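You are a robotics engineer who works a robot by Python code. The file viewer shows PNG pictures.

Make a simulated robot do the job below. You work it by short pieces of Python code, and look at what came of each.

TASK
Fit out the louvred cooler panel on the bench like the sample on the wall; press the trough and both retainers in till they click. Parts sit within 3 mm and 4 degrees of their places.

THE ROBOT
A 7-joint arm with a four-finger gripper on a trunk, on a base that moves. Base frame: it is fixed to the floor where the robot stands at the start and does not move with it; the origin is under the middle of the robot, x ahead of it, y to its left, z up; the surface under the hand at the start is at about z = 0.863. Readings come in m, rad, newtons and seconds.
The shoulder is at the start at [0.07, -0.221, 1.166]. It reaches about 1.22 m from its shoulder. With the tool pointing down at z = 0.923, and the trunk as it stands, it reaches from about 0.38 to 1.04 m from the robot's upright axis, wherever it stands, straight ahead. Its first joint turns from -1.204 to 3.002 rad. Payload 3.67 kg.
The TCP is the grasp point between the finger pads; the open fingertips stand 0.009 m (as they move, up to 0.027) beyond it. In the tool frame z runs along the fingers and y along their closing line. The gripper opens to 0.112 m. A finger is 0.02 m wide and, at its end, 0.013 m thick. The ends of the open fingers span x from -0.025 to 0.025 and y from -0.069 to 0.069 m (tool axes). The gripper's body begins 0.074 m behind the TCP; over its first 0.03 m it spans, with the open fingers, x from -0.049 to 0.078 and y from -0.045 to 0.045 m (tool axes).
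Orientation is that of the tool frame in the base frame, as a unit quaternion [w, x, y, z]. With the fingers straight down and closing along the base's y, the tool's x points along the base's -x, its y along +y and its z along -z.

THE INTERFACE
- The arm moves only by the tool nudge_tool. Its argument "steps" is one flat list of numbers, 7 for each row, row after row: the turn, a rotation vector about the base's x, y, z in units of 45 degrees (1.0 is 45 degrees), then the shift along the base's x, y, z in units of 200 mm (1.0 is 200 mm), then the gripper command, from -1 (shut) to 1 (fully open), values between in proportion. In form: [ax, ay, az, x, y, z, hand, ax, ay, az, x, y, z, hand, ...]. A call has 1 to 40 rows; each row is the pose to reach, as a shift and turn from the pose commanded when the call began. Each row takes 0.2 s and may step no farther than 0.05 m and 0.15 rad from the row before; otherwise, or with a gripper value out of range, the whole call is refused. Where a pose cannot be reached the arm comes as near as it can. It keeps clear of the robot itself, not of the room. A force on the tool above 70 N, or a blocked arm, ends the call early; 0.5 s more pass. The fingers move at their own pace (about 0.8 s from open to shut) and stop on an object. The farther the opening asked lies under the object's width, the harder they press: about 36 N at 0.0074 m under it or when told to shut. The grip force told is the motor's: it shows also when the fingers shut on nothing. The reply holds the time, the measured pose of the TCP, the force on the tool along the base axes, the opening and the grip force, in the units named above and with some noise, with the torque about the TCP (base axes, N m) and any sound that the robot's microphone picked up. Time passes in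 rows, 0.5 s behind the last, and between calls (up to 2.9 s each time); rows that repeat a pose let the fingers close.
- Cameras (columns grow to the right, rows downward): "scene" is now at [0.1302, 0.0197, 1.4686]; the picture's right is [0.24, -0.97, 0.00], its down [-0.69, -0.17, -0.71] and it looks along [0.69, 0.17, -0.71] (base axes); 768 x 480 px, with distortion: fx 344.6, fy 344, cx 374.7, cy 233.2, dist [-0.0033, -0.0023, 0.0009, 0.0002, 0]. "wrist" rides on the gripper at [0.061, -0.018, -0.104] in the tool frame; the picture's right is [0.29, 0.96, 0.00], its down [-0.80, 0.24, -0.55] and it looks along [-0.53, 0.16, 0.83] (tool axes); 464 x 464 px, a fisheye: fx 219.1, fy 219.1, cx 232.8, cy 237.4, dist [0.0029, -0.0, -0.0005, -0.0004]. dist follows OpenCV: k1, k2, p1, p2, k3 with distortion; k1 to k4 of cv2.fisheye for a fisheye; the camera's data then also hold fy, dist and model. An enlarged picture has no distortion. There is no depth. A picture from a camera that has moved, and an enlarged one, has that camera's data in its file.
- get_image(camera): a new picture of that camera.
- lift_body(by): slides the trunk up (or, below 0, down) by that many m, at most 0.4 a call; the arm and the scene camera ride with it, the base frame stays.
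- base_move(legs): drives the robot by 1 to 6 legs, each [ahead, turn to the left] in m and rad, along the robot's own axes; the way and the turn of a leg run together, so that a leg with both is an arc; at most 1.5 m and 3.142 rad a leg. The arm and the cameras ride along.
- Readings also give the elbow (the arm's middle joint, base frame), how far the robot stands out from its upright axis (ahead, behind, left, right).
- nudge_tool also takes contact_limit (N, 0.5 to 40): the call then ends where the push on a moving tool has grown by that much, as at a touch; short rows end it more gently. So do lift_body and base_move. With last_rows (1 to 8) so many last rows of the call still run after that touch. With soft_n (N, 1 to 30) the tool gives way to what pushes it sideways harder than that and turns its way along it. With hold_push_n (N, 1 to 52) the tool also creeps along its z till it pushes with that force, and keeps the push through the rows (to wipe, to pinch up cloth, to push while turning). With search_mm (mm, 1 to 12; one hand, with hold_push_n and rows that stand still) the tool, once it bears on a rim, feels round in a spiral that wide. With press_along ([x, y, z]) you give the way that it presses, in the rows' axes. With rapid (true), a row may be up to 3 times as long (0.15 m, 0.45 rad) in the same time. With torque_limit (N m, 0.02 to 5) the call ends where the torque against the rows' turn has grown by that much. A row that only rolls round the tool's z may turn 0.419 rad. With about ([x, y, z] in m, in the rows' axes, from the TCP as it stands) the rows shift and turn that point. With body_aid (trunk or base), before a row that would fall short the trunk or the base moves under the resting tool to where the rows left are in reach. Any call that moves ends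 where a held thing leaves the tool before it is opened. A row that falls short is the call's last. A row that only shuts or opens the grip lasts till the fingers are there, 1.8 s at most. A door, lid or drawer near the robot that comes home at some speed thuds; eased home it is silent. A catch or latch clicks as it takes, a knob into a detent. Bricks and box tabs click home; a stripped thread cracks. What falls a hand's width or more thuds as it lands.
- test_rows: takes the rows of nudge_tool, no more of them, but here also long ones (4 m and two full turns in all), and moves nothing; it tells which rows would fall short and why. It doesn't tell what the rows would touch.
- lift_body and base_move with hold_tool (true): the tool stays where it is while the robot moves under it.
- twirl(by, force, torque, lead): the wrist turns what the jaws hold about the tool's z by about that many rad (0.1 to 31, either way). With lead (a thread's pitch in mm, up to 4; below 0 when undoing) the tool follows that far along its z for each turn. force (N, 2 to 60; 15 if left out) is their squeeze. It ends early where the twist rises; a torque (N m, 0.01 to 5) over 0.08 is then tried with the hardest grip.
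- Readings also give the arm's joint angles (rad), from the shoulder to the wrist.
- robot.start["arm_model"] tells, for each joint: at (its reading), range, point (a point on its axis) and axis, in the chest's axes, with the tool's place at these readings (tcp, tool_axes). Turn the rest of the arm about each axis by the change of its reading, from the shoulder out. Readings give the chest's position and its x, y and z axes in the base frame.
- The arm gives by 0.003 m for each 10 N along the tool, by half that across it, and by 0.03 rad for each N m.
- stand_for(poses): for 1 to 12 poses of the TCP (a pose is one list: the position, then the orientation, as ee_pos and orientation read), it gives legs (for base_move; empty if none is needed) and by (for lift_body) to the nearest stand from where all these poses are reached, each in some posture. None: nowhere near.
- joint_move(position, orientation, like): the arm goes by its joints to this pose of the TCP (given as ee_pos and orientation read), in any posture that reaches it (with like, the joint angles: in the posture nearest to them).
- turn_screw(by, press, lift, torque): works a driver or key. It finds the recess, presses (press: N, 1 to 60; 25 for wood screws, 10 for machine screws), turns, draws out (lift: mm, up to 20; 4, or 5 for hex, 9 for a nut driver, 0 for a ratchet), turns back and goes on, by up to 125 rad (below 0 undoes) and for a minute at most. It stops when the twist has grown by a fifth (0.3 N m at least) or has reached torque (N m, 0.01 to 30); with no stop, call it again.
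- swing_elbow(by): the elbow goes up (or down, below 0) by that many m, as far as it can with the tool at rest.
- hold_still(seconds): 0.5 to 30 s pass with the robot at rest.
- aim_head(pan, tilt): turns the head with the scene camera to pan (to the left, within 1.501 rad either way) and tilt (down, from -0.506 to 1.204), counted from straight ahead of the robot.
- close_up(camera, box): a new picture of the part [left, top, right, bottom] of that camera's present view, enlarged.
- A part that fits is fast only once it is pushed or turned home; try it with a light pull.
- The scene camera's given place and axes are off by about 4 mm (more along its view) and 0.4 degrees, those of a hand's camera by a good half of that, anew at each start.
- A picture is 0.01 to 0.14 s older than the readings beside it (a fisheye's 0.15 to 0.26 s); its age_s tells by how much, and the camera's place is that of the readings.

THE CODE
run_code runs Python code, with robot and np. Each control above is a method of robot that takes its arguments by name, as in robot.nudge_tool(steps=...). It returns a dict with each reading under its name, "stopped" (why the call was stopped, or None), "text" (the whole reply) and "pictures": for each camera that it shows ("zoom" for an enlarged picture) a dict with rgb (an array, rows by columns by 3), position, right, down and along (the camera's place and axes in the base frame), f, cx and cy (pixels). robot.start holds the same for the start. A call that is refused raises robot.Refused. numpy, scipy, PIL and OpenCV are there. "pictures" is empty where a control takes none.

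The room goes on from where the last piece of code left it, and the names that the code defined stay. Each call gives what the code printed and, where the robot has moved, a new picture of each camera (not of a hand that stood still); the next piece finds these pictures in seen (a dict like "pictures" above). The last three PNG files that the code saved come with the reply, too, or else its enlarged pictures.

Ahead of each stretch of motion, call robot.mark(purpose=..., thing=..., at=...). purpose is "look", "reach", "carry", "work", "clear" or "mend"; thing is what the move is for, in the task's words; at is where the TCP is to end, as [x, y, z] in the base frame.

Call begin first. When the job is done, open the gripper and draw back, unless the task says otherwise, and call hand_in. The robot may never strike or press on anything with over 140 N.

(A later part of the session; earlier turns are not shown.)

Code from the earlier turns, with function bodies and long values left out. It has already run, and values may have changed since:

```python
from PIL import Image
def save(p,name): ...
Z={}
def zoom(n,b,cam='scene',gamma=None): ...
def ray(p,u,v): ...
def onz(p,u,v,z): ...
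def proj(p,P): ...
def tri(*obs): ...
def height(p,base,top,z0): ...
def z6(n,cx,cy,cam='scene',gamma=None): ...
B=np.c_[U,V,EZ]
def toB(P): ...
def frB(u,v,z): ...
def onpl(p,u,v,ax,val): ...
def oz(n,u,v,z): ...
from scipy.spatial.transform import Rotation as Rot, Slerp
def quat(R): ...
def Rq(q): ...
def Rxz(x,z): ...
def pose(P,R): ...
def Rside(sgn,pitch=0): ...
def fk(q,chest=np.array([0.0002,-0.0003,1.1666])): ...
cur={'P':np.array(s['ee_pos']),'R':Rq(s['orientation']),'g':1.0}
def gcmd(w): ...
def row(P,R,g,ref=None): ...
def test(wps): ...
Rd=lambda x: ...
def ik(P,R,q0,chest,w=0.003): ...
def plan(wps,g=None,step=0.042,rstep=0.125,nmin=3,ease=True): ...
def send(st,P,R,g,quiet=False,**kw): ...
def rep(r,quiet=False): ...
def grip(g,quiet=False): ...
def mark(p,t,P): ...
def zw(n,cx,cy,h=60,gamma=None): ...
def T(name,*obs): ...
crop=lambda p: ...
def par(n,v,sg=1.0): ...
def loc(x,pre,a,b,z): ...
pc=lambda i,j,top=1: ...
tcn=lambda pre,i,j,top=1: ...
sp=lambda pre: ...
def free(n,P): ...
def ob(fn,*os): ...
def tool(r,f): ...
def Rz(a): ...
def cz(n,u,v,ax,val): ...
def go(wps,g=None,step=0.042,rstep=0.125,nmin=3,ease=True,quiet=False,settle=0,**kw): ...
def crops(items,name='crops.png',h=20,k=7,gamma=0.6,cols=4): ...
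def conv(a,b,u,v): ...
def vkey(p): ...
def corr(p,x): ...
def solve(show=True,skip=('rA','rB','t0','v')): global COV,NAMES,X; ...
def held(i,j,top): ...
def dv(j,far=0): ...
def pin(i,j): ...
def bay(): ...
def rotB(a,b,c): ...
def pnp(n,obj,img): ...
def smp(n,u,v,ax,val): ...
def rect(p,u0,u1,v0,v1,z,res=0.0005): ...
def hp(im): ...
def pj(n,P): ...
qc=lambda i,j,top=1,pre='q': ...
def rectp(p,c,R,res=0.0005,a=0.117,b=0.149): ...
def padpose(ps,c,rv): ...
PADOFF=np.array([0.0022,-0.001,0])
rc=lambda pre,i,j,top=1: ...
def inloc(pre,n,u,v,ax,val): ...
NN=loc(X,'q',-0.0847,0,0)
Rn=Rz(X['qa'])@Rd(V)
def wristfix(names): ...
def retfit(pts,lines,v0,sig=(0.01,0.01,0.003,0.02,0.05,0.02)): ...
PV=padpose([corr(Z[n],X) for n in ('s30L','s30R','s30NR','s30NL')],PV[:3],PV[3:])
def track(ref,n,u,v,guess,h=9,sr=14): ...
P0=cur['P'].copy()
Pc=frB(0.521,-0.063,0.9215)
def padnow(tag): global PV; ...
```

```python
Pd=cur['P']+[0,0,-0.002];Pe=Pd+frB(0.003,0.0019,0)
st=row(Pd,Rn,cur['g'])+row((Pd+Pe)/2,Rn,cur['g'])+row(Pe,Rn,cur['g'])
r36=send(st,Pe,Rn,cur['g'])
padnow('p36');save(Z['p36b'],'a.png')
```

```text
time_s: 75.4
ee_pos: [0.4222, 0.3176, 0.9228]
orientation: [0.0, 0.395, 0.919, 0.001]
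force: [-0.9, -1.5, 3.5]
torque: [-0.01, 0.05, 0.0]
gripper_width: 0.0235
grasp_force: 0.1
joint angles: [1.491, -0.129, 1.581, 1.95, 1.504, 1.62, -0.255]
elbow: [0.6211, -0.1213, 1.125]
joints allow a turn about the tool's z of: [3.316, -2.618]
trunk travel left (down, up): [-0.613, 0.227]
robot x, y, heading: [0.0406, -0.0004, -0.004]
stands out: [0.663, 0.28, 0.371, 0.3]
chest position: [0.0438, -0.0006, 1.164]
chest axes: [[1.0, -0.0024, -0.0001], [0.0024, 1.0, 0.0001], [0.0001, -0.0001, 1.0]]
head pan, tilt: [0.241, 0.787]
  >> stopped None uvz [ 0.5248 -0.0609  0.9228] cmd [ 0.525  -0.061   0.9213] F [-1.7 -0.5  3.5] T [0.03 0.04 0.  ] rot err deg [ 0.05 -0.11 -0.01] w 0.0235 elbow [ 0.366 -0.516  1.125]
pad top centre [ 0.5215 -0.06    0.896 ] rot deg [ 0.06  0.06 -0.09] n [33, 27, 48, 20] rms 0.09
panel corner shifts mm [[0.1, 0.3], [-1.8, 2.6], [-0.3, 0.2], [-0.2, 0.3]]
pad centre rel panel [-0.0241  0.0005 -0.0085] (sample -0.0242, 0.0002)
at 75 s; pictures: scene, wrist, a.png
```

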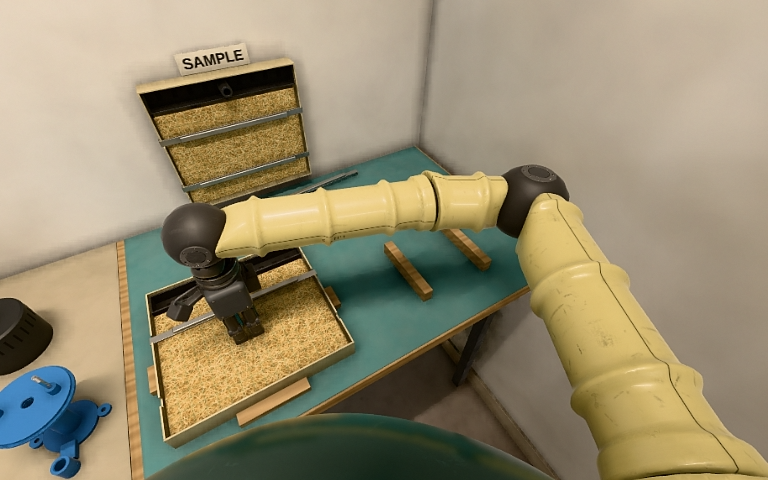

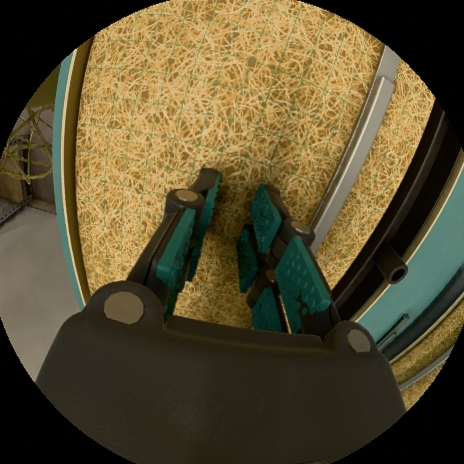

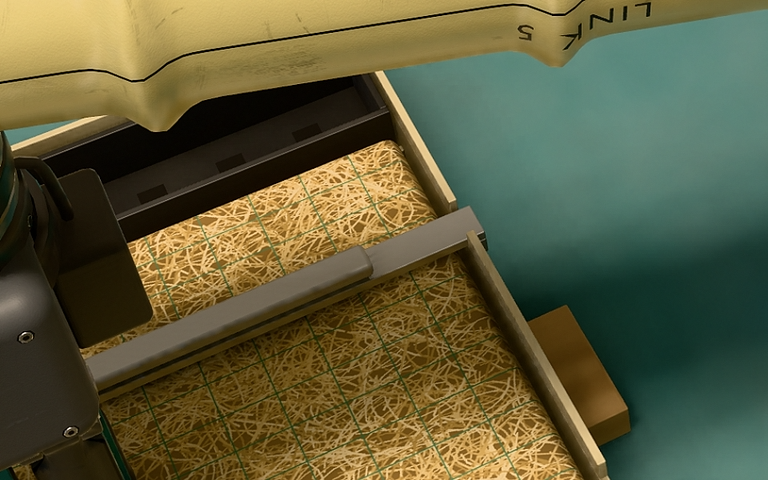

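```python
OFF=0.08
RB=Rz(X['Ba'])@Rside(1,86)
PB=loc(X,'B',0,-OFF,0.8785)-RB[:,2]*0.0245
print(toB(PB))
Ph=PB+frB(-0.018,-0.002,0.03)
wps=[(cur['P']+[0,0,0.035],Rn),(frB(0.58,-0.13,0.985),Rn),(frB(0.80,-0.385,0.975),RB),(Ph,RB)]
st,g=plan(wps+[(PB,RB)]);rt=robot.test_rows(steps=st);print(len(st)//7,rt['text'])
if 'every' in rt['text']:
    mark('reach','second retainer',PB)
    r37=go(wps,g=gcmd(0.026),settle=1)
    zw('w37',250,200,110);z6('s37',310,180,gamma=0.7);padnow('p37');save(Z['w37'],'a.png');save(Z['s37'],'b.png');zoom('s37w',[240,70,400,200])
```

```text
[ 0.8911 -0.4063  0.9029]
17 every row is in reach
time_s: 79.1
ee_pos: [0.9127, 0.3054, 0.9322]
orientation: [0.01, 0.35, 0.936, 0.035]
force: [-0.6, -0.4, 0.5]
torque: [-0.02, 0.0, -0.04]
gripper_width: 0.0263
grasp_force: 0.0
joint angles: [1.518, -0.178, 1.646, 0.841, 1.47, 1.527, -1.412]
elbow: [0.6182, -0.095, 1.142]
joints allow a turn about the tool's z of: [4.363, -1.571]
trunk travel left (down, up): [-0.613, 0.227]
robot x, y, heading: [0.0406, -0.0004, -0.004]
stands out: [0.915, 0.28, 0.353, 0.3]
chest position: [0.0443, -0.0005, 1.1672]
chest axes: [[1.0, -0.0026, -0.0001], [0.0026, 1.0, -0.0001], [0.0001, 0.0001, 1.0]]
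head pan, tilt: [0.241, 0.787]
  >> stopped None uvz [ 0.8718 -0.4078  0.9322] cmd [ 0.8731 -0.4083  0.9329] F [-0.7  0.1  0.5] T [-0.01  0.01 -0.04] rot err deg [ 0.35 -0.13 -0.23] w 0.0263 elbow [ 0.382 -0.495  1.142]
w37 {'f': 345.6, 'cx': 186.9, 'cy': 324.7}
s37 {'f': 2058.6, 'cx': 771.1, 'cy': 558.9}
pad top centre [ 0.5215 -0.0601  0.8961] rot deg [ 0.08  0.07 -0.08] n [41, 28, 47, 20] rms 0.1
panel corner shifts mm [[0.3, 0.2], [0.1, -0.2], [-0.3, 0.0], [-0.2, 0.3]]
pad centre rel panel [-0.0243  0.0007 -0.0084] (sample -0.0242, 0.0002)
s37w {'f': 1264.6, 'cx': 585.3, 'cy': 602.0}
at 79 s; pictures: scene, wrist, a.png, b.png, s37w.png
```

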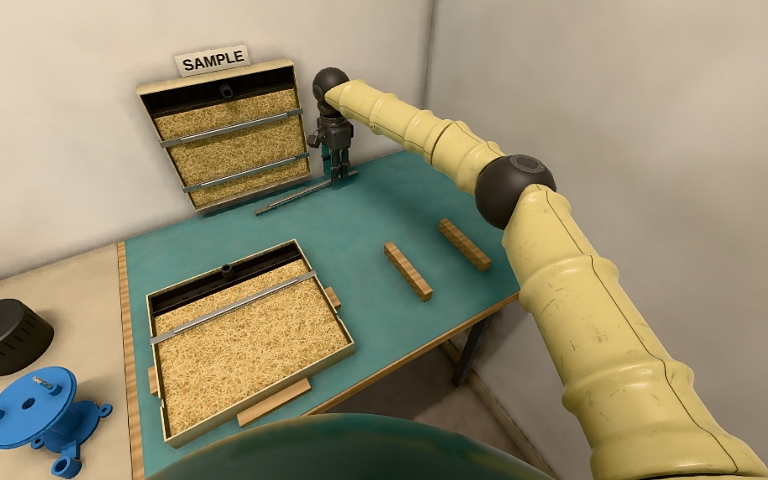

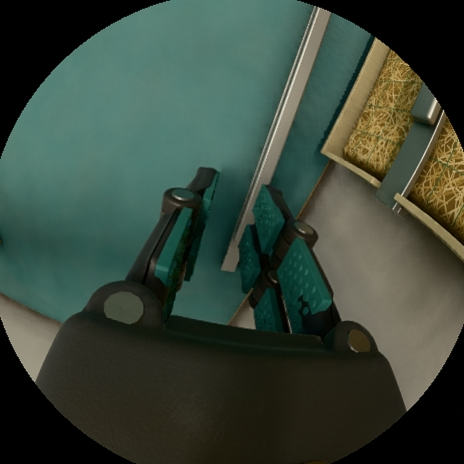

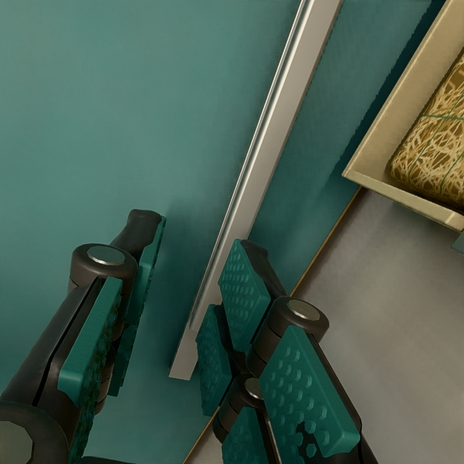

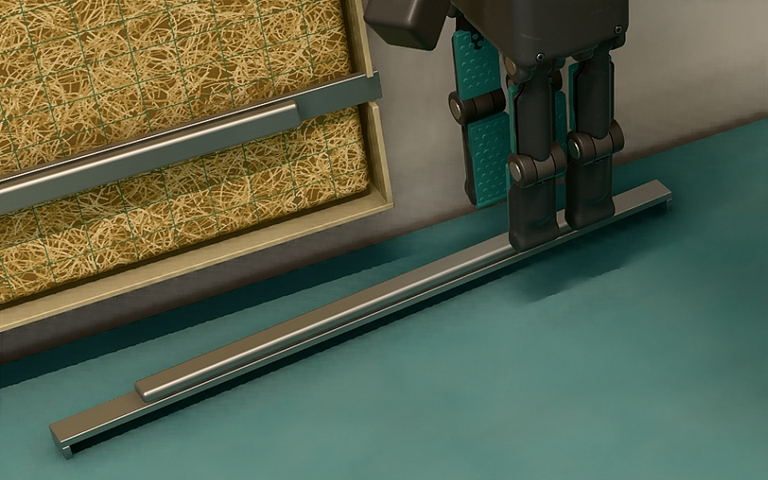

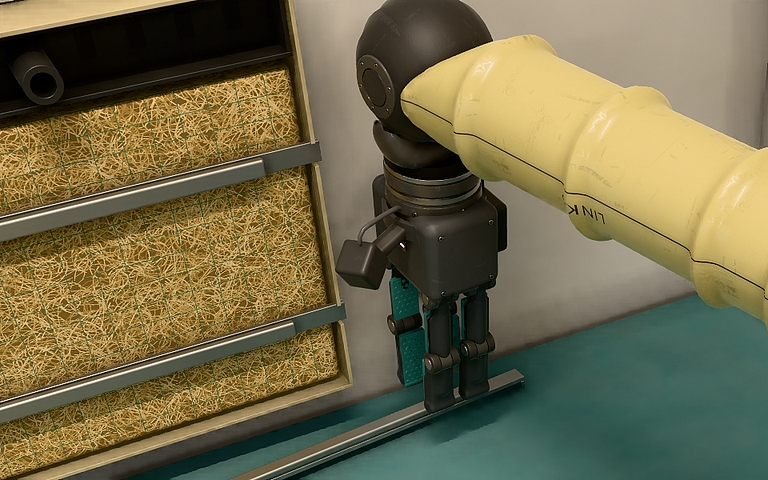

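```python
print('bench back edge',cz('w37',362,190,2,0.862),cz('w37',186,460,2,0.862))
c=lambda n:corr(Z[n],X)
T('sample corner',(c('w37'),342,175),(c('s37'),394,206))
T('sample ret end',(c('w37'),452,236),(c('s37'),382,97))
print('B rib',[inloc('B','w37',*q,2,0.0165)[:2] for q in [(311,5),(338,5),(229,225),(250,230)]],'end',[inloc('B','w37',*q,2,0.0105)[:2] for q in [(168,377),(190,381)]])
crops([pj('s37',rc('B',i,j)(X)) for i,j in [(1,1),(-1,1),(-1,-1),(1,-1)]]+[pj('w37',rc('B',i,-1)(X)) for i in (1,-1)]+[pj('s37',tool(r37,lambda x:[0.025,0.0131,0.0255])(X))],gamma=0.7)
for q in ([0.033,0.045,-0.074],[-0.049,0.045,-0.074],[0.078,0.0,-0.09],[0.044,0.003,-0.09]): print(toB(PB+RB@q))
```

```text
bench back edge [ 0.9485 -0.3484  0.862 ] [ 0.9473 -0.5765  0.862 ]
sample corner [ 0.911  -0.3477  0.9041] [0.0012, 0.0012]
sample ret end [ 0.9067 -0.3491  0.9659] [0.0012, 0.0012]
B rib [array([-0.001 ,  0.0207]), array([0.0079, 0.0235]), array([-0.0017, -0.0572]), array([ 0.0086, -0.0568])] end [array([-0.0034, -0.1589]), array([ 0.011 , -0.1592])]
[ 0.9273 -0.3695  0.9799]
[ 0.9354 -0.4511  0.9799]
[ 0.8771 -0.3293  0.9927]
[ 0.8835 -0.3628  0.9929]
at 79 s; pictures: crops.png
```

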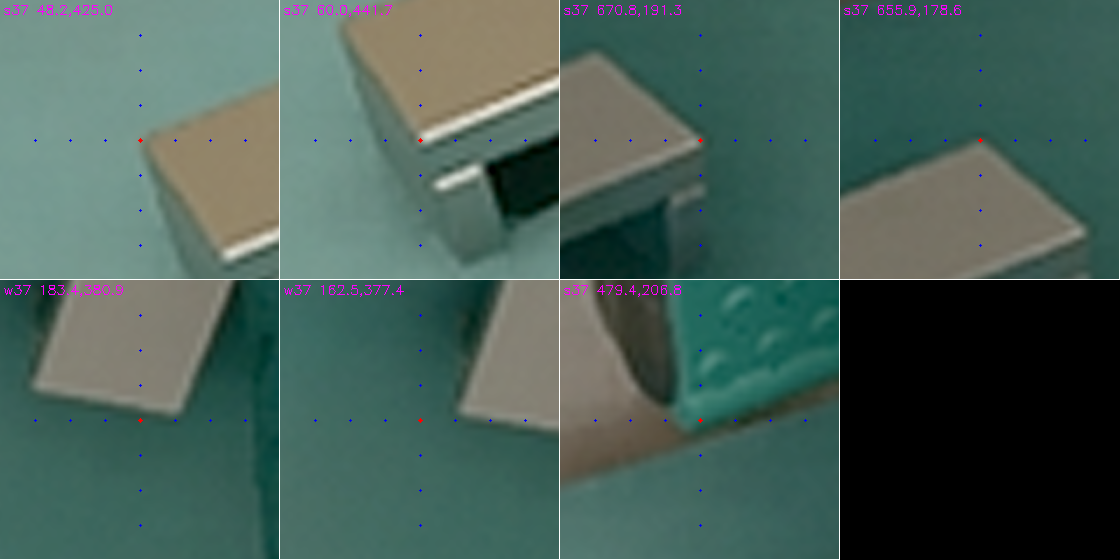

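```python
PB2=PB+frB(0.003,0,0);RB2=rotB(-0.004,0,0.002)@RB
r38=go([(PB2+frB(-0.002,0,0.012),RB2),(PB2,RB2)],step=0.005,contact_limit=4,ease=False,settle=1)
zw('w38',232,200,110);z6('s38',310,180,gamma=0.7)
crops([pj('w38',rc('B',i,-1)(X)) for i in (1,-1)]+[pj('s38',tool(r38,lambda x:[0.025,0.0131,0.0255])(X))]+[pj('w38',loc(X,'B',0,b,0.880)) for b in (0,-0.05,-0.1)],gamma=0.7,h=28,k=5)
```

```text
time_s: 81.4
ee_pos: [0.9266, 0.3224, 0.9035]
orientation: [0.011, 0.351, 0.936, 0.035]
force: [1.0, 0.8, 0.1]
torque: [0.04, 0.03, -0.03]
gripper_width: 0.0263
grasp_force: 0.1
joint angles: [1.496, -0.25, 1.63, 0.702, 1.459, 1.491, -1.477]
elbow: [0.6058, -0.058, 1.133]
joints allow a turn about the tool's z of: [4.538, -1.396]
trunk travel left (down, up): [-0.613, 0.227]
robot x, y, heading: [0.0406, -0.0004, -0.004]
stands out: [0.93, 0.28, 0.369, 0.303]
chest position: [0.0445, -0.0007, 1.1671]
chest axes: [[1.0, -0.0023, -0.0002], [0.0023, 1.0, 0.0], [0.0002, 0.0, 1.0]]
head pan, tilt: [0.241, 0.787]
  >> stopped None uvz [ 0.8936 -0.405   0.9035] cmd [ 0.8941 -0.4063  0.9029] F [ 1.3 -0.1  0.1] T [ 0.05 -0.01 -0.03] rot err deg [ 0.48 -0.18 -0.45] w 0.0263 elbow [ 0.399 -0.46   1.133]
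w38 {'f': 349.3, 'cx': 234.0, 'cy': 321.6}
s38 {'f': 2058.6, 'cx': 771.1, 'cy': 558.9}
at 81 s; pictures: scene, wrist, w38.png, s38.png, crops.png
```

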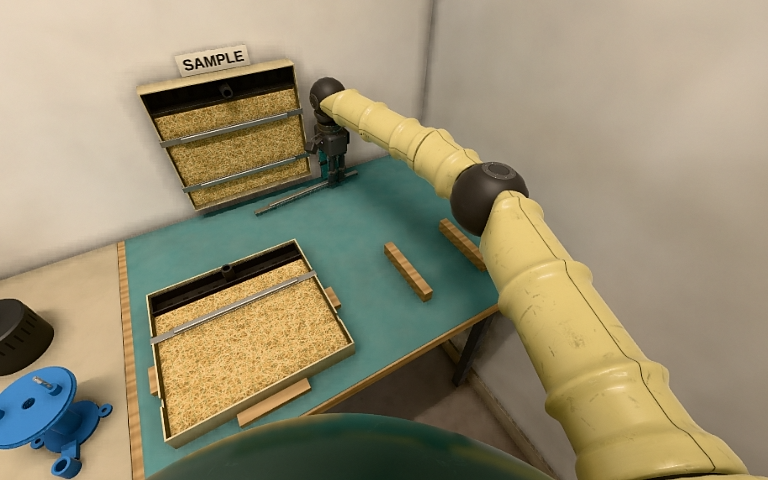

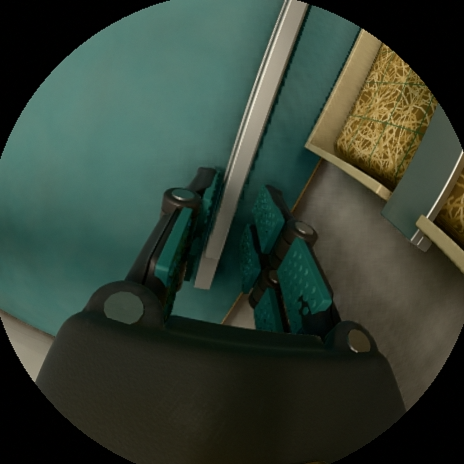

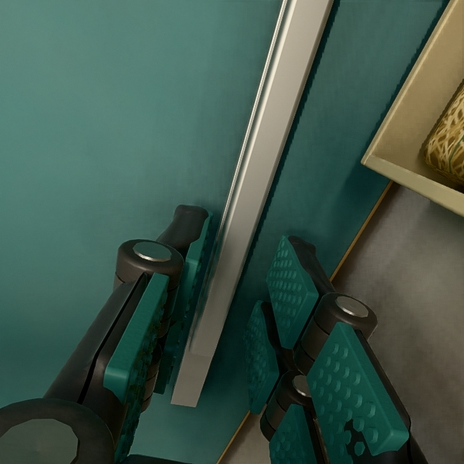

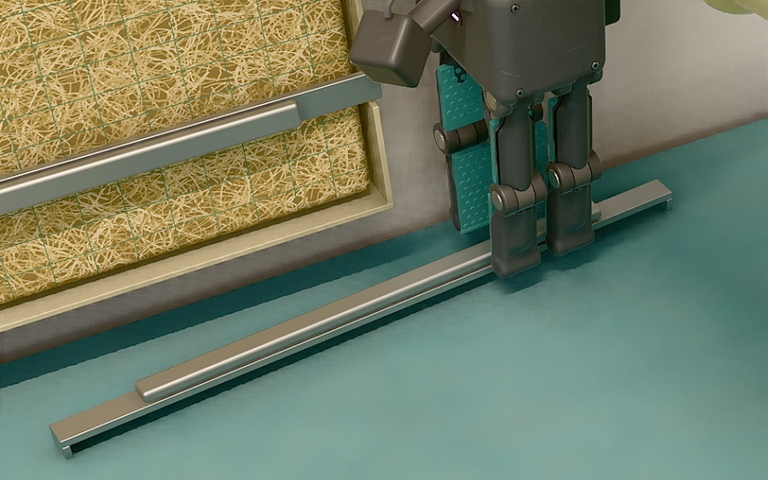

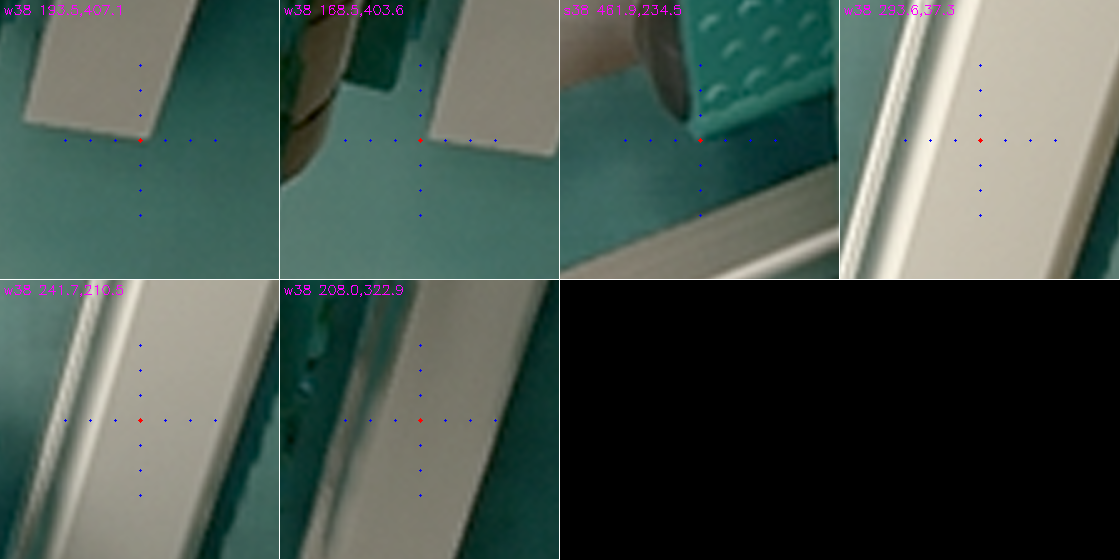

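```python
Pn=cur['P']+frB(-0.0015,0,-0.003);RB3=rotB(-0.003,0,0.003)@cur['R']
st=row(Pn,RB3,cur['g'])*2+row(Pn,RB3,-1)
r39=send(st,Pn,RB3,-1)
zw('w39',232,220,75,0.7);z6('s39',310,180,gamma=0.7)
```

```text
time_s: 82.5
ee_pos: [0.9267, 0.3218, 0.9008]
orientation: [0.014, 0.347, 0.937, 0.031]
force: [0.5, 0.0, 0.3]
mean force: [-0.05, -0.13, -0.03]
torque: [-0.05, -0.03, 0.01]
gripper_width: 0.0123
grasp_force: 35.5
joint angles: [1.494, -0.251, 1.625, 0.702, 1.457, 1.492, -1.484]
elbow: [0.6059, -0.0576, 1.131]
joints allow a turn about the tool's z of: [4.538, -1.396]
trunk travel left (down, up): [-0.613, 0.227]
robot x, y, heading: [0.0406, -0.0004, -0.004]
stands out: [0.93, 0.28, 0.37, 0.303]
chest position: [0.0447, -0.0006, 1.1671]
chest axes: [[1.0, -0.0024, -0.0004], [0.0024, 1.0, -0.0001], [0.0004, 0.0001, 1.0]]
head pan, tilt: [0.241, 0.787]
  >> stopped None uvz [ 0.8932 -0.4055  0.9008] cmd [ 0.8926 -0.4063  0.8999] F [ 0.4 -0.3  0.3] T [-0.06  0.01  0.01] rot err deg [ 0.12  0.08 -0.17] w 0.0123 elbow [ 0.399 -0.459  1.131]
w39 {'f': 610.0, 'cx': 234.5, 'cy': 289.1}
s39 {'f': 2058.6, 'cx': 771.1, 'cy': 558.9}
at 83 s; pictures: scene, wrist, w39.png, s39.png
```

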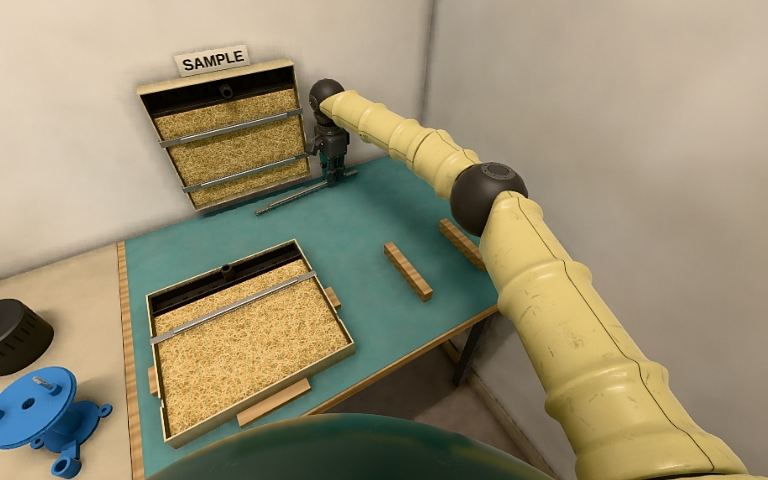

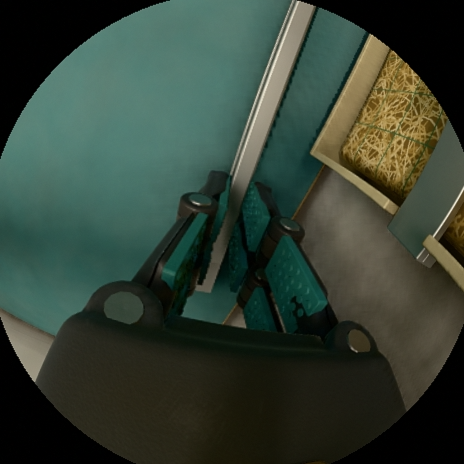

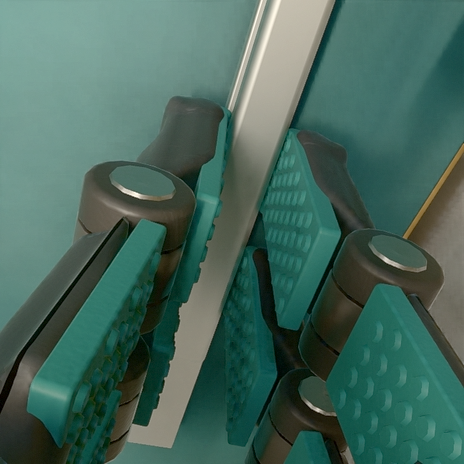

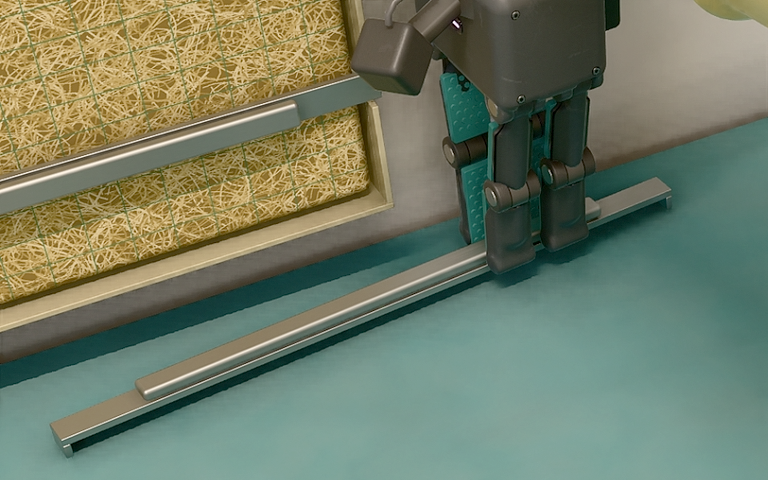

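```python
Rn2=Rz(X['qa'])@rotB(-0.004,0,0.002)@Rside(1,89)
PN=NN+frB(-0.0005,-0.0795,0.947)
mark('carry','second retainer',PN-[0,0,0.02])
r40=go([(cur['P']+frB(-0.004,0,0.015),cur['R']),(frB(0.83,-0.39,0.96),cur['R']),(frB(0.74,-0.33,0.985),Rn2),(PN+frB(0.02,-0.014,0.03),Rn2),(PN,Rn2)],step=0.035,settle=2)
z6('s40L',180,385,gamma=0.8);z6('s40R',330,315,gamma=0.8);zw('w40a',205,285,40,0.8);zw('w40b',290,50,40,0.8);zw('w40c',330,130,65);zw('w40d',200,110,65)
save(Z['s40L'],'a.png');save(Z['s40R'],'b.png');Image.fromarray(np.hstack([Z['w40a']['rgb'],Z['w40b']['rgb']])).save('c.png')
```

```text
time_s: 87.0
ee_pos: [0.4334, 0.2149, 0.9468]
orientation: [0.005, 0.396, 0.918, 0.007]
force: [0.2, -0.1, -0.1]
mean force: [-0.14, 0.22, -0.94]
torque: [0.01, -0.04, -0.02]
gripper_width: 0.0123
grasp_force: 36.1
joint angles: [1.492, 0.066, 1.618, 2.155, 1.511, 1.649, -0.244]
elbow: [0.6331, -0.221, 1.1357]
joints allow a turn about the tool's z of: [3.316, -2.618]
trunk travel left (down, up): [-0.613, 0.227]
robot x, y, heading: [0.0406, -0.0004, -0.004]
stands out: [0.674, 0.28, 0.3, 0.302]
chest position: [0.0431, 0.0007, 1.1713]
chest axes: [[1.0, -0.0023, -0.0002], [0.0023, 1.0, 0.0001], [0.0002, -0.0001, 1.0]]
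head pan, tilt: [0.241, 0.787]
  >> stopped None uvz [ 0.4621 -0.143   0.9468] cmd [ 0.4628 -0.1413  0.947 ] F [ 0.1 -0.2 -0.1] T [-0.02 -0.04 -0.02] rot err deg [ 0.02  0.04 -0.27] w 0.0123 elbow [ 0.306 -0.596  1.136]
s40L {'f': 2051.1, 'cx': 1546.5, 'cy': -666.7}
s40R {'f': 2063.0, 'cx': 651.7, 'cy': -250.7}
w40a {'f': 1153.1, 'cx': 392.8, 'cy': -40.3}
w40b {'f': 226.2, 'cx': -21.2, 'cy': 484.9}
w40c {'f': 400.0, 'cx': -53.5, 'cy': 542.8}
w40d {'f': 444.7, 'cx': 337.8, 'cy': 594.8}
at 87 s; pictures: scene, wrist, a.png, b.png, c.png
```

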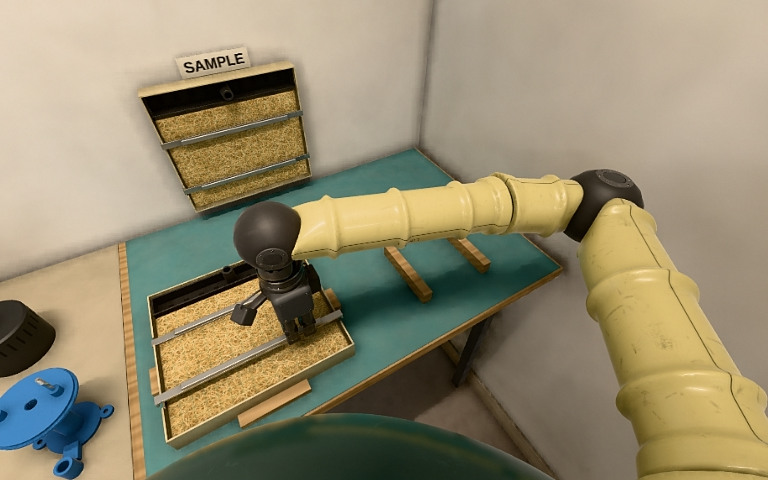

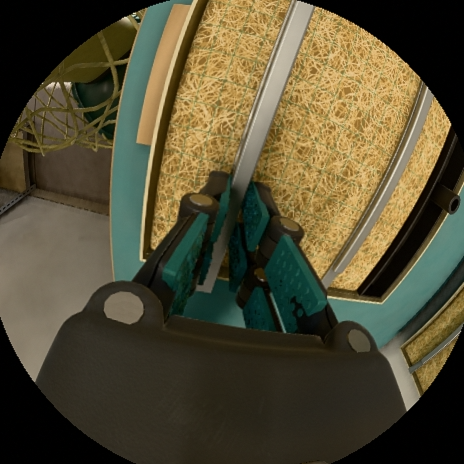

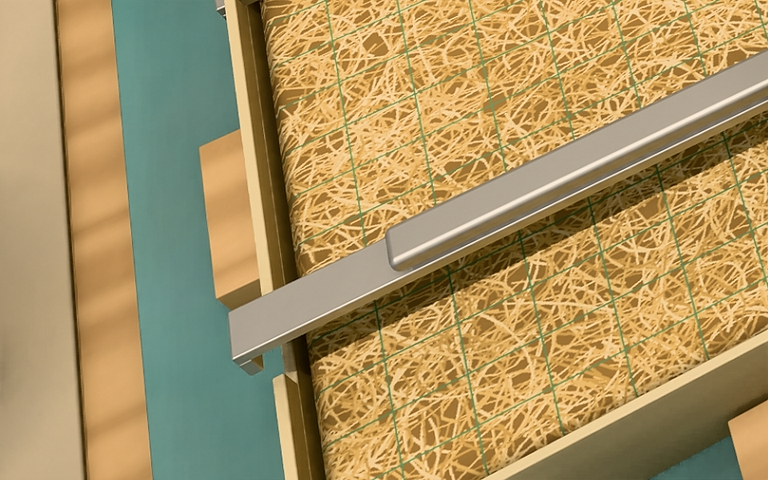

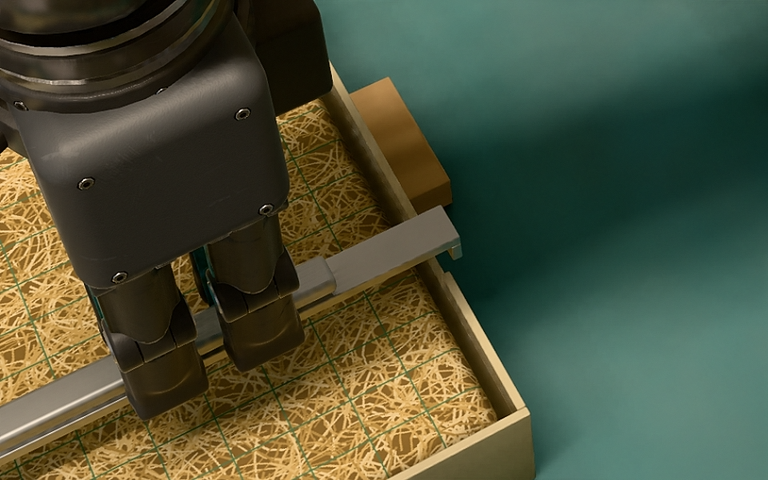

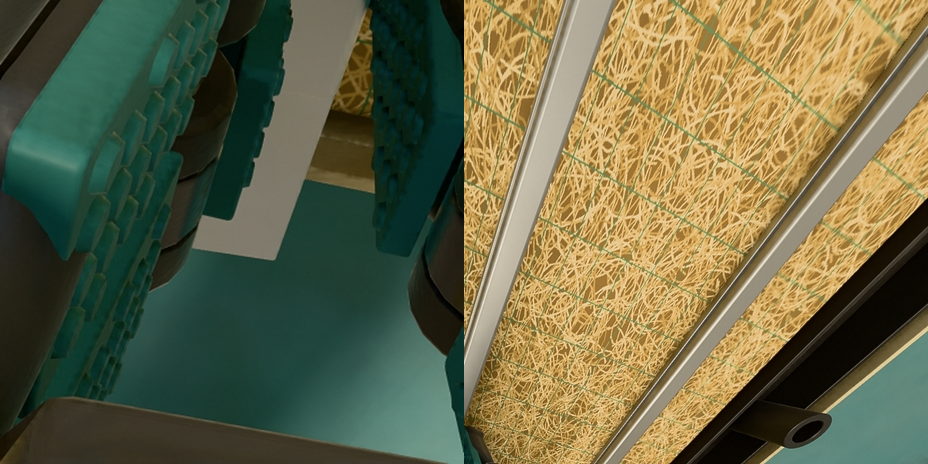

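```python
padnow('p40');fix=wristfix(['w40b','w40c','w40d'])
crops([('s40L',229,314),('s40L',233,360),('s40L',252,376),('s40L',273,379),('s40R',441,205),('s40R',460,238),('s40R',462,256),('s40R',449,271),('w40a',275,260),('w40a',193,249),('w40b',96,20),('w40b',147,20),('w40b',55,160),('w40b',98,160)],gamma=0.8)
```

```text
pad top centre [ 0.5215 -0.06    0.8962] rot deg [ 0.06  0.05 -0.09] n [39, 2, 12, 14] rms 0.11
panel corner shifts mm [[0.2, 0.3], [1.3, -0.8], [-0.4, 0.1], [-0.2, 0.2]]
pad centre rel panel [-0.0244  0.0007 -0.0083] (sample -0.0242, 0.0002)
pad top centre [ 0.5216 -0.0608  0.8959] rot deg [-0.02  0.04 -0.28] n [82, 45, 12] rms 0.13
at 87 s; pictures: crops.png
```

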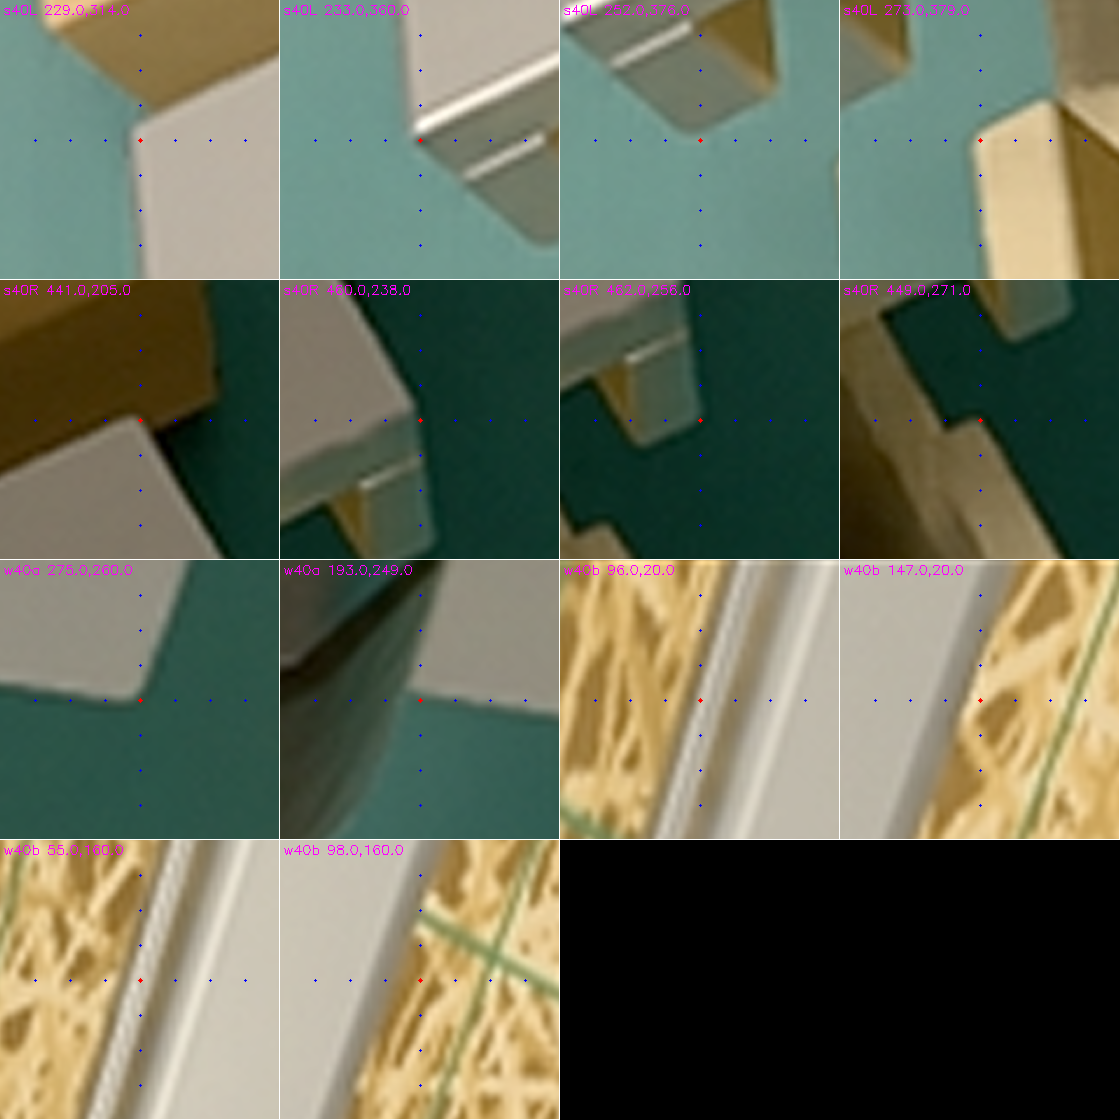

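```python
L_,R_=corr(Z['s40L'],X),corr(Z['s40R'],X)
rv=retfit([(L_,227.6,312,1,1,1),(L_,232,359,-1,1,1),(L_,250.2,375.8,-1,1,0),(R_,440.7,204,1,-1,1),(R_,459.3,236.3,-1,-1,1),(R_,462.3,256.2,-1,-1,0),(fix('w40a'),274.8,260.7,1,-1,1)],
 [(fix('w40b'),95.3,20,-1,1),(fix('w40b'),144.6,20,1,1),(fix('w40b'),54.3,160,-1,1),(fix('w40b'),95,160,1,1)],[0.463,-0.063,0.92,0,0,0])
print('notch centre',toB(NN),X['qa'],'near edges',cz('s40L',271.8,378.2,2,X['pz']),cz('s40R',449,270.7,2,X['pz']))
```

```text
bar top centre [ 0.4624 -0.0627  0.9204] rot [ 0.0004  0.0613 -0.0045] sd [0.0001 0.0001 0.0002 0.0015 0.0137 0.0009] res [ 0.5 -0.4 -0.3  0.6 -0.1 -0.6 -0.8  0.5  0.   0.1  0.2 -1.1 -0.2 -0.2
  0.1 -0.1  0.8  0.7 -0.1  0.   0.1  0.   1.2 -0.2]
notch centre [ 0.4633 -0.0618  0.    ] -0.0013368042620399677 near edges [0.4555 0.0943 0.9045] [ 0.4548 -0.2176  0.9045]
at 87 s; pictures: none, as the robot has not moved
```

```python
Q=rotB(-0.0004,-0.055,0.003);arm=np.array(r40['ee_pos'])-B@rv[:3]
P41=cur['P']+(Q@arm-arm)+frB(0.0008,0.001,-0.008);R41=Q@cur['R']
r41=go([(P41,R41)],step=0.003,rstep=0.02,ease=False,settle=1)
z6('s41L',180,385,gamma=0.8);z6('s41R',330,315,gamma=0.8);zw('w41a',205,285,40,0.8);zw('w41b',290,50,40,0.8);zw('w41c',330,130,65);zw('w41d',200,110,65)
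fix=wristfix(['w41b','w41c','w41d'])
g0=np.r_[toB(NN)[:2],0.9124,0,0,-0.0015]
PP=lambda v,i,j,top:B@(v[:3]+Rot.from_rotvec(v[3:]).apply([i*0.0069,j*X['rL']/2,(top-1)*0.0103]))
it=[pj('s41L' if j>0 else 's41R',PP(g0,i,j,t)) for i,j,t in [(1,1,1),(-1,1,1),(-1,1,0),(1,-1,1),(-1,-1,1),(-1,-1,0)]]+[('w41a',274.8,260.7),('w41b',95.3,20)]
print(it);crops(it,gamma=0.8)
```

```text
time_s: 88.0
ee_pos: [0.4308, 0.2158, 0.9404]
orientation: [0.015, 0.394, 0.918, 0.033]
force: [-0.3, -0.3, -1.5]
torque: [-0.06, -0.03, -0.03]
gripper_width: 0.0123
grasp_force: 35.6
joint angles: [1.489, 0.073, 1.602, 2.187, 1.447, 1.623, -0.225]
elbow: [0.6321, -0.2243, 1.1312]
joints allow a turn about the tool's z of: [3.316, -2.793]
trunk travel left (down, up): [-0.62, 0.22]
robot x, y, heading: [0.0406, -0.0004, -0.004]
stands out: [0.674, 0.28, 0.3, 0.305]
chest position: [0.0431, 0.0007, 1.1713]
chest axes: [[1.0, -0.0023, -0.0003], [0.0023, 1.0, 0.0002], [0.0003, -0.0002, 1.0]]
head pan, tilt: [0.241, 0.787]
  >> stopped None uvz [ 0.4609 -0.1405  0.9404] cmd [ 0.4624 -0.1403  0.939 ] F [-0.4 -0.  -1.5] T [-0.06  0.02 -0.03] rot err deg [ 0.17 -0.   -0.22] w 0.0123 elbow [ 0.303 -0.598  1.131]
s41L {'f': 2051.1, 'cx': 1546.5, 'cy': -666.7}
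s41R {'f': 2063.0, 'cx': 651.7, 'cy': -250.7}
w41a {'f': 1153.1, 'cx': 392.8, 'cy': -40.3}
w41b {'f': 226.2, 'cx': -21.2, 'cy': 484.9}
w41c {'f': 400.0, 'cx': -53.5, 'cy': 542.8}
w41d {'f': 444.7, 'cx': 337.8, 'cy': 594.8}
pad top centre [ 0.5223 -0.0616  0.8958] rot deg [-0.08  0.12 -0.31] n [78, 40, 12] rms 0.13
[('s41L', np.float64(236.52254177128088), np.float64(322.50364170115733)), ('s41L', np.float64(242.2445855534495), np.float64(370.954820835369)), ('s41L', np.float64(260.0138035614639), np.float64(384.4755426994561)), ('s41R', np.float64(436.9640506565969), np.float64(215.09973041339498)), ('s41R', np.float64(456.1823500349449), np.float64(248.43346197243505)), ('s41R', np.float64(458.43809830513567), np.float64(265.8198872770244)), ('w41a', 274.8, 260.7), ('w41b', 95.3, 20)]
at 88 s; pictures: scene, wrist, w41c.png, w41d.png, crops.png
```

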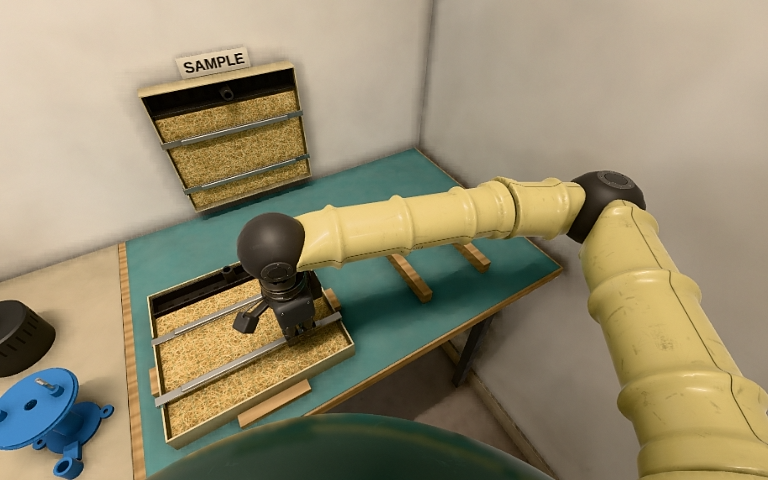

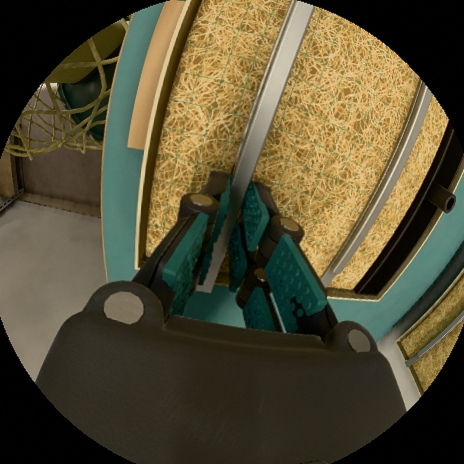

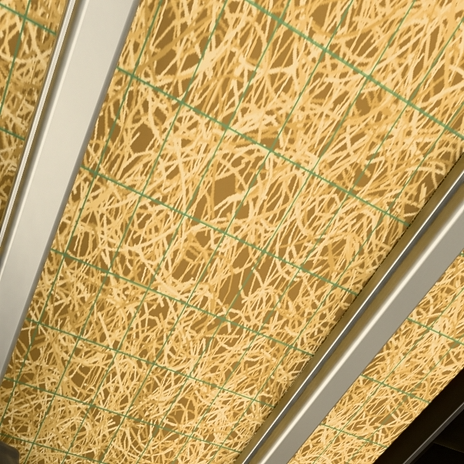

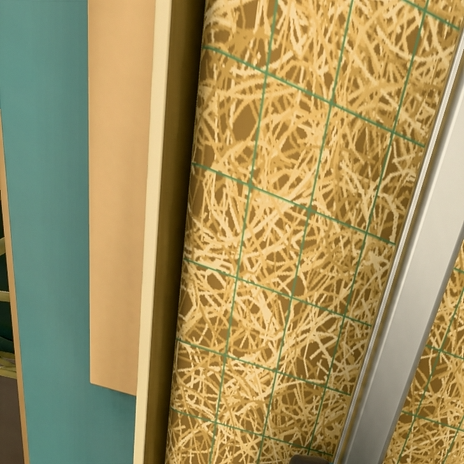

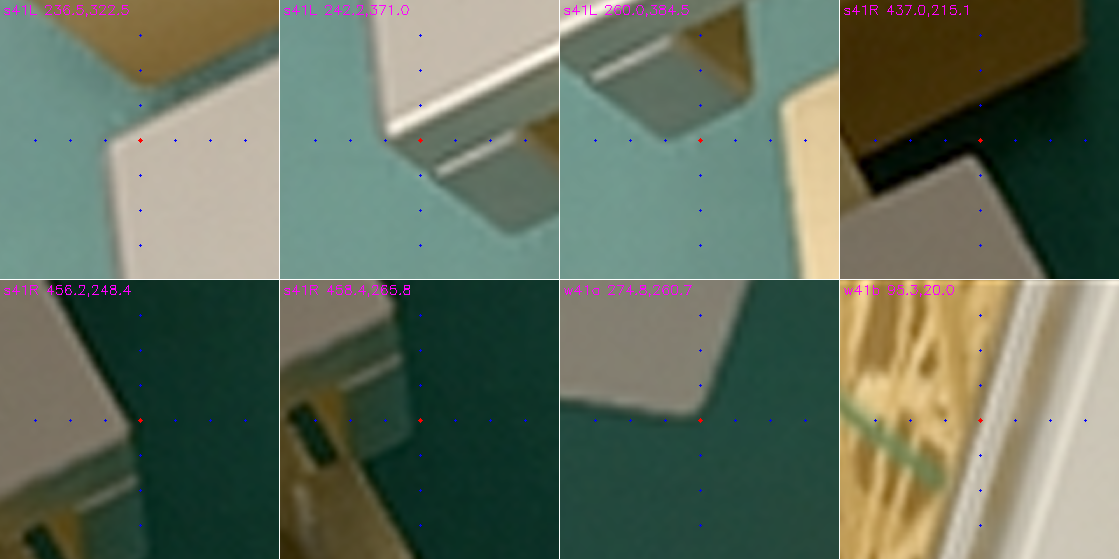

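```python
L_,R_=corr(Z['s41L'],X),corr(Z['s41R'],X)
rv=retfit([(L_,231.6,322.8,1,1,1),(L_,237.2,370.8,-1,1,1),(L_,255.2,384.7,-1,1,0),(R_,436,216.7,1,-1,1),(R_,454.7,250.2,-1,-1,1),(R_,457.3,268,-1,-1,0),(fix('w41a'),274.7,260.2,1,-1,1)],
 [(fix('w41b'),96.3,20,-1,1),(fix('w41b'),145.6,20,1,1)],[0.463,-0.062,0.913,0,0,0])
Q=rotB(-rv[3]*0.7,0,-0.0015-rv[5]);arm=np.array(r41['ee_pos'])-B@rv[:3]
d=(Q@arm-arm)+frB(0.4631-rv[0],-0.0617-rv[1],0);print(toB(d))
if np.linalg.norm(d)<0.003:
    P42=cur['P']+d;R42=Q@cur['R']
    mark('work','second retainer',P42-[0,0,0.012])
    r42=go([(P42+[0,0,-0.002],R42),(P42+[0,0,-0.019],R42)],step=0.003,contact_limit=8,ease=False)
    z6('s42L',180,385,gamma=0.8);z6('s42R',330,315,gamma=0.8)
```

```text
bar top centre [ 0.463  -0.061   0.9133] rot [-0.0002  0.0048 -0.0045] sd [0.0001 0.0001 0.0002 0.0017 0.0142 0.0009] res [ 0.4 -0.7  0.   0.2 -0.2 -0.2 -0.7 -0.3 -0.  -0.5 -0.4 -1.  -0.7 -0.6
  0.9  0.9  0.   0.1  0.1 -0.   0.1 -0.2]
[ 0.0003 -0.0007 -0.    ]
time_s: 89.4
ee_pos: [0.4324, 0.2162, 0.9351]
orientation: [0.016, 0.395, 0.918, 0.035]
force: [-0.5, 1.1, 0.7]
torque: [-0.1, -0.1, -0.01]
gripper_width: 0.0121
grasp_force: 35.2
joint angles: [1.489, 0.075, 1.592, 2.185, 1.436, 1.616, -0.227]
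elbow: [0.6303, -0.226, 1.1306]
joints allow a turn about the tool's z of: [3.316, -2.793]
trunk travel left (down, up): [-0.62, 0.22]
robot x, y, heading: [0.0406, -0.0004, -0.004]
stands out: [0.674, 0.28, 0.3, 0.306]
chest position: [0.0429, 0.0006, 1.1711]
chest axes: [[1.0, -0.0023, -0.0001], [0.0023, 1.0, 0.0002], [0.0001, -0.0002, 1.0]]
head pan, tilt: [0.241, 0.787]
stopped in row 5: the force on the tool changed by as much as was asked; the commanded pose now lies on the row's line, as far along as the tool got
  >> stopped stopped in row 5: the force on the tool changed by as much as was asked; the commanded pose now lies on the row's line, as far along as the tool got uvz [ 0.4623 -0.1414  0.9351] cmd [ 0.4623 -0.1414  0.9351] F [0.4 1.1 0.7] T [-0.14 -0.   -0.01] rot err deg [ 0.15 -0.26 -0.5 ] w 0.0121 elbow [ 0.301 -0.598  1.131]
s42L {'f': 2051.1, 'cx': 1546.5, 'cy': -666.7}
s42R {'f': 2063.0, 'cx': 651.7, 'cy': -250.7}
at 89 s; pictures: scene, wrist, s42L.png, s42R.png
```

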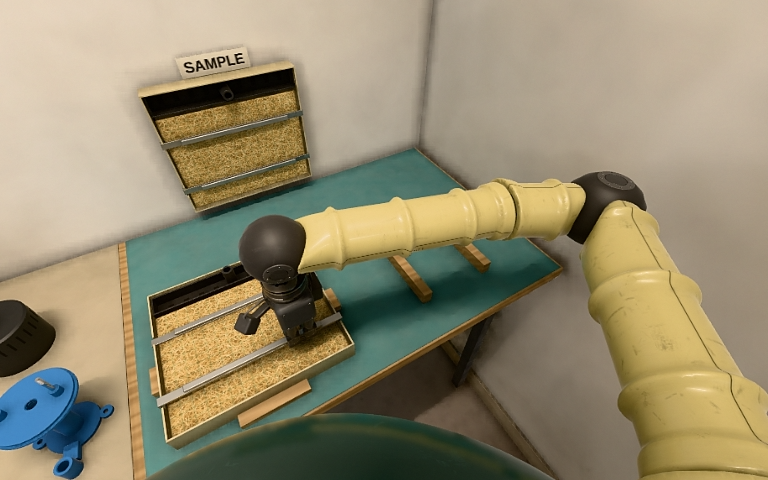

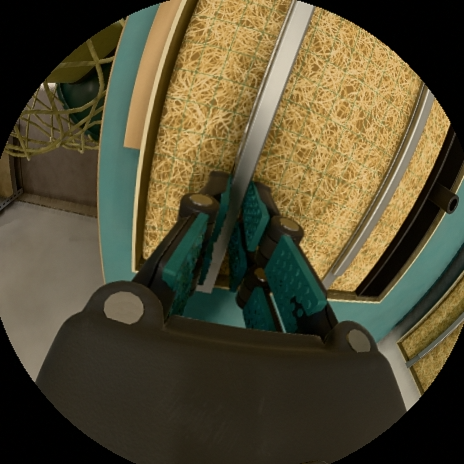

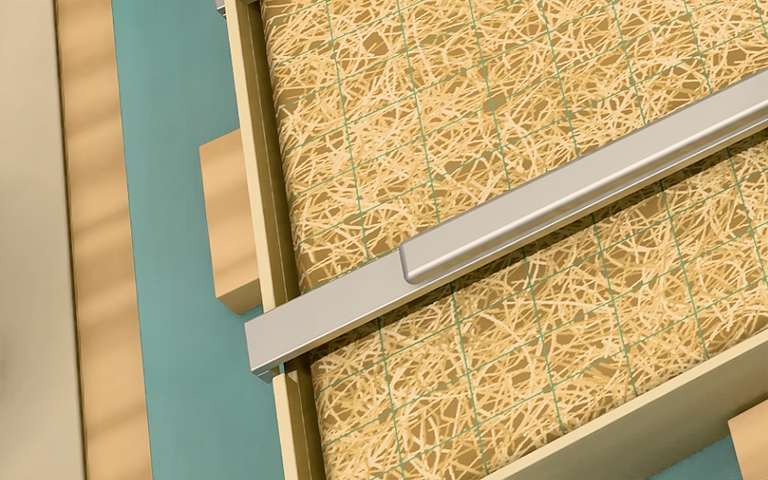

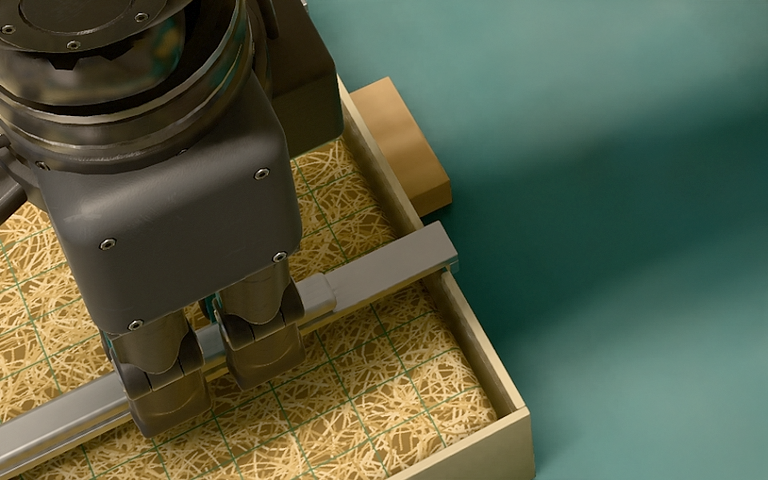

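```python
zw('w42a',205,285,40,0.8);zw('w42b',290,50,40,0.8);zw('w42c',330,130,65);zw('w42d',200,110,65)
fix=wristfix(['w42b','w42c','w42d'])
g0=np.r_[toB(NN)[:2],0.9077,0,0,-0.0015]
it=[pj('s42L' if j>0 else 's42R',PP(g0,i,j,t)) for i,j,t in [(1,1,1),(-1,1,1),(-1,1,0),(1,-1,1),(-1,-1,1),(-1,-1,0)]]+[('w42a',274.8,260.7),('w42b',95.3,20)]
print([(a,round(float(b),1),round(float(c_),1)) for a,b,c_ in it]);crops(it,gamma=0.8)
```

```text
w42a {'f': 1153.1, 'cx': 392.8, 'cy': -40.3}
w42b {'f': 226.2, 'cx': -21.2, 'cy': 484.9}
w42c {'f': 400.0, 'cx': -53.5, 'cy': 542.8}
w42d {'f': 444.7, 'cx': 337.8, 'cy': 594.8}
pad top centre [ 0.5211 -0.0598  0.8968] rot deg [ 0.04  0.06 -0.33] n [74, 39, 9] rms 0.14
[('s42L', 245.1, 328.4), ('s42L', 250.9, 376.6), ('s42L', 268.4, 390.0), ('s42R', 438.3, 222.8), ('s42R', 457.5, 256.1), ('s42R', 459.7, 273.3), ('w42a', 274.8, 260.7), ('w42b', 95.3, 20.0)]
at 89 s; pictures: w42c.png, w42d.png, crops.png
```

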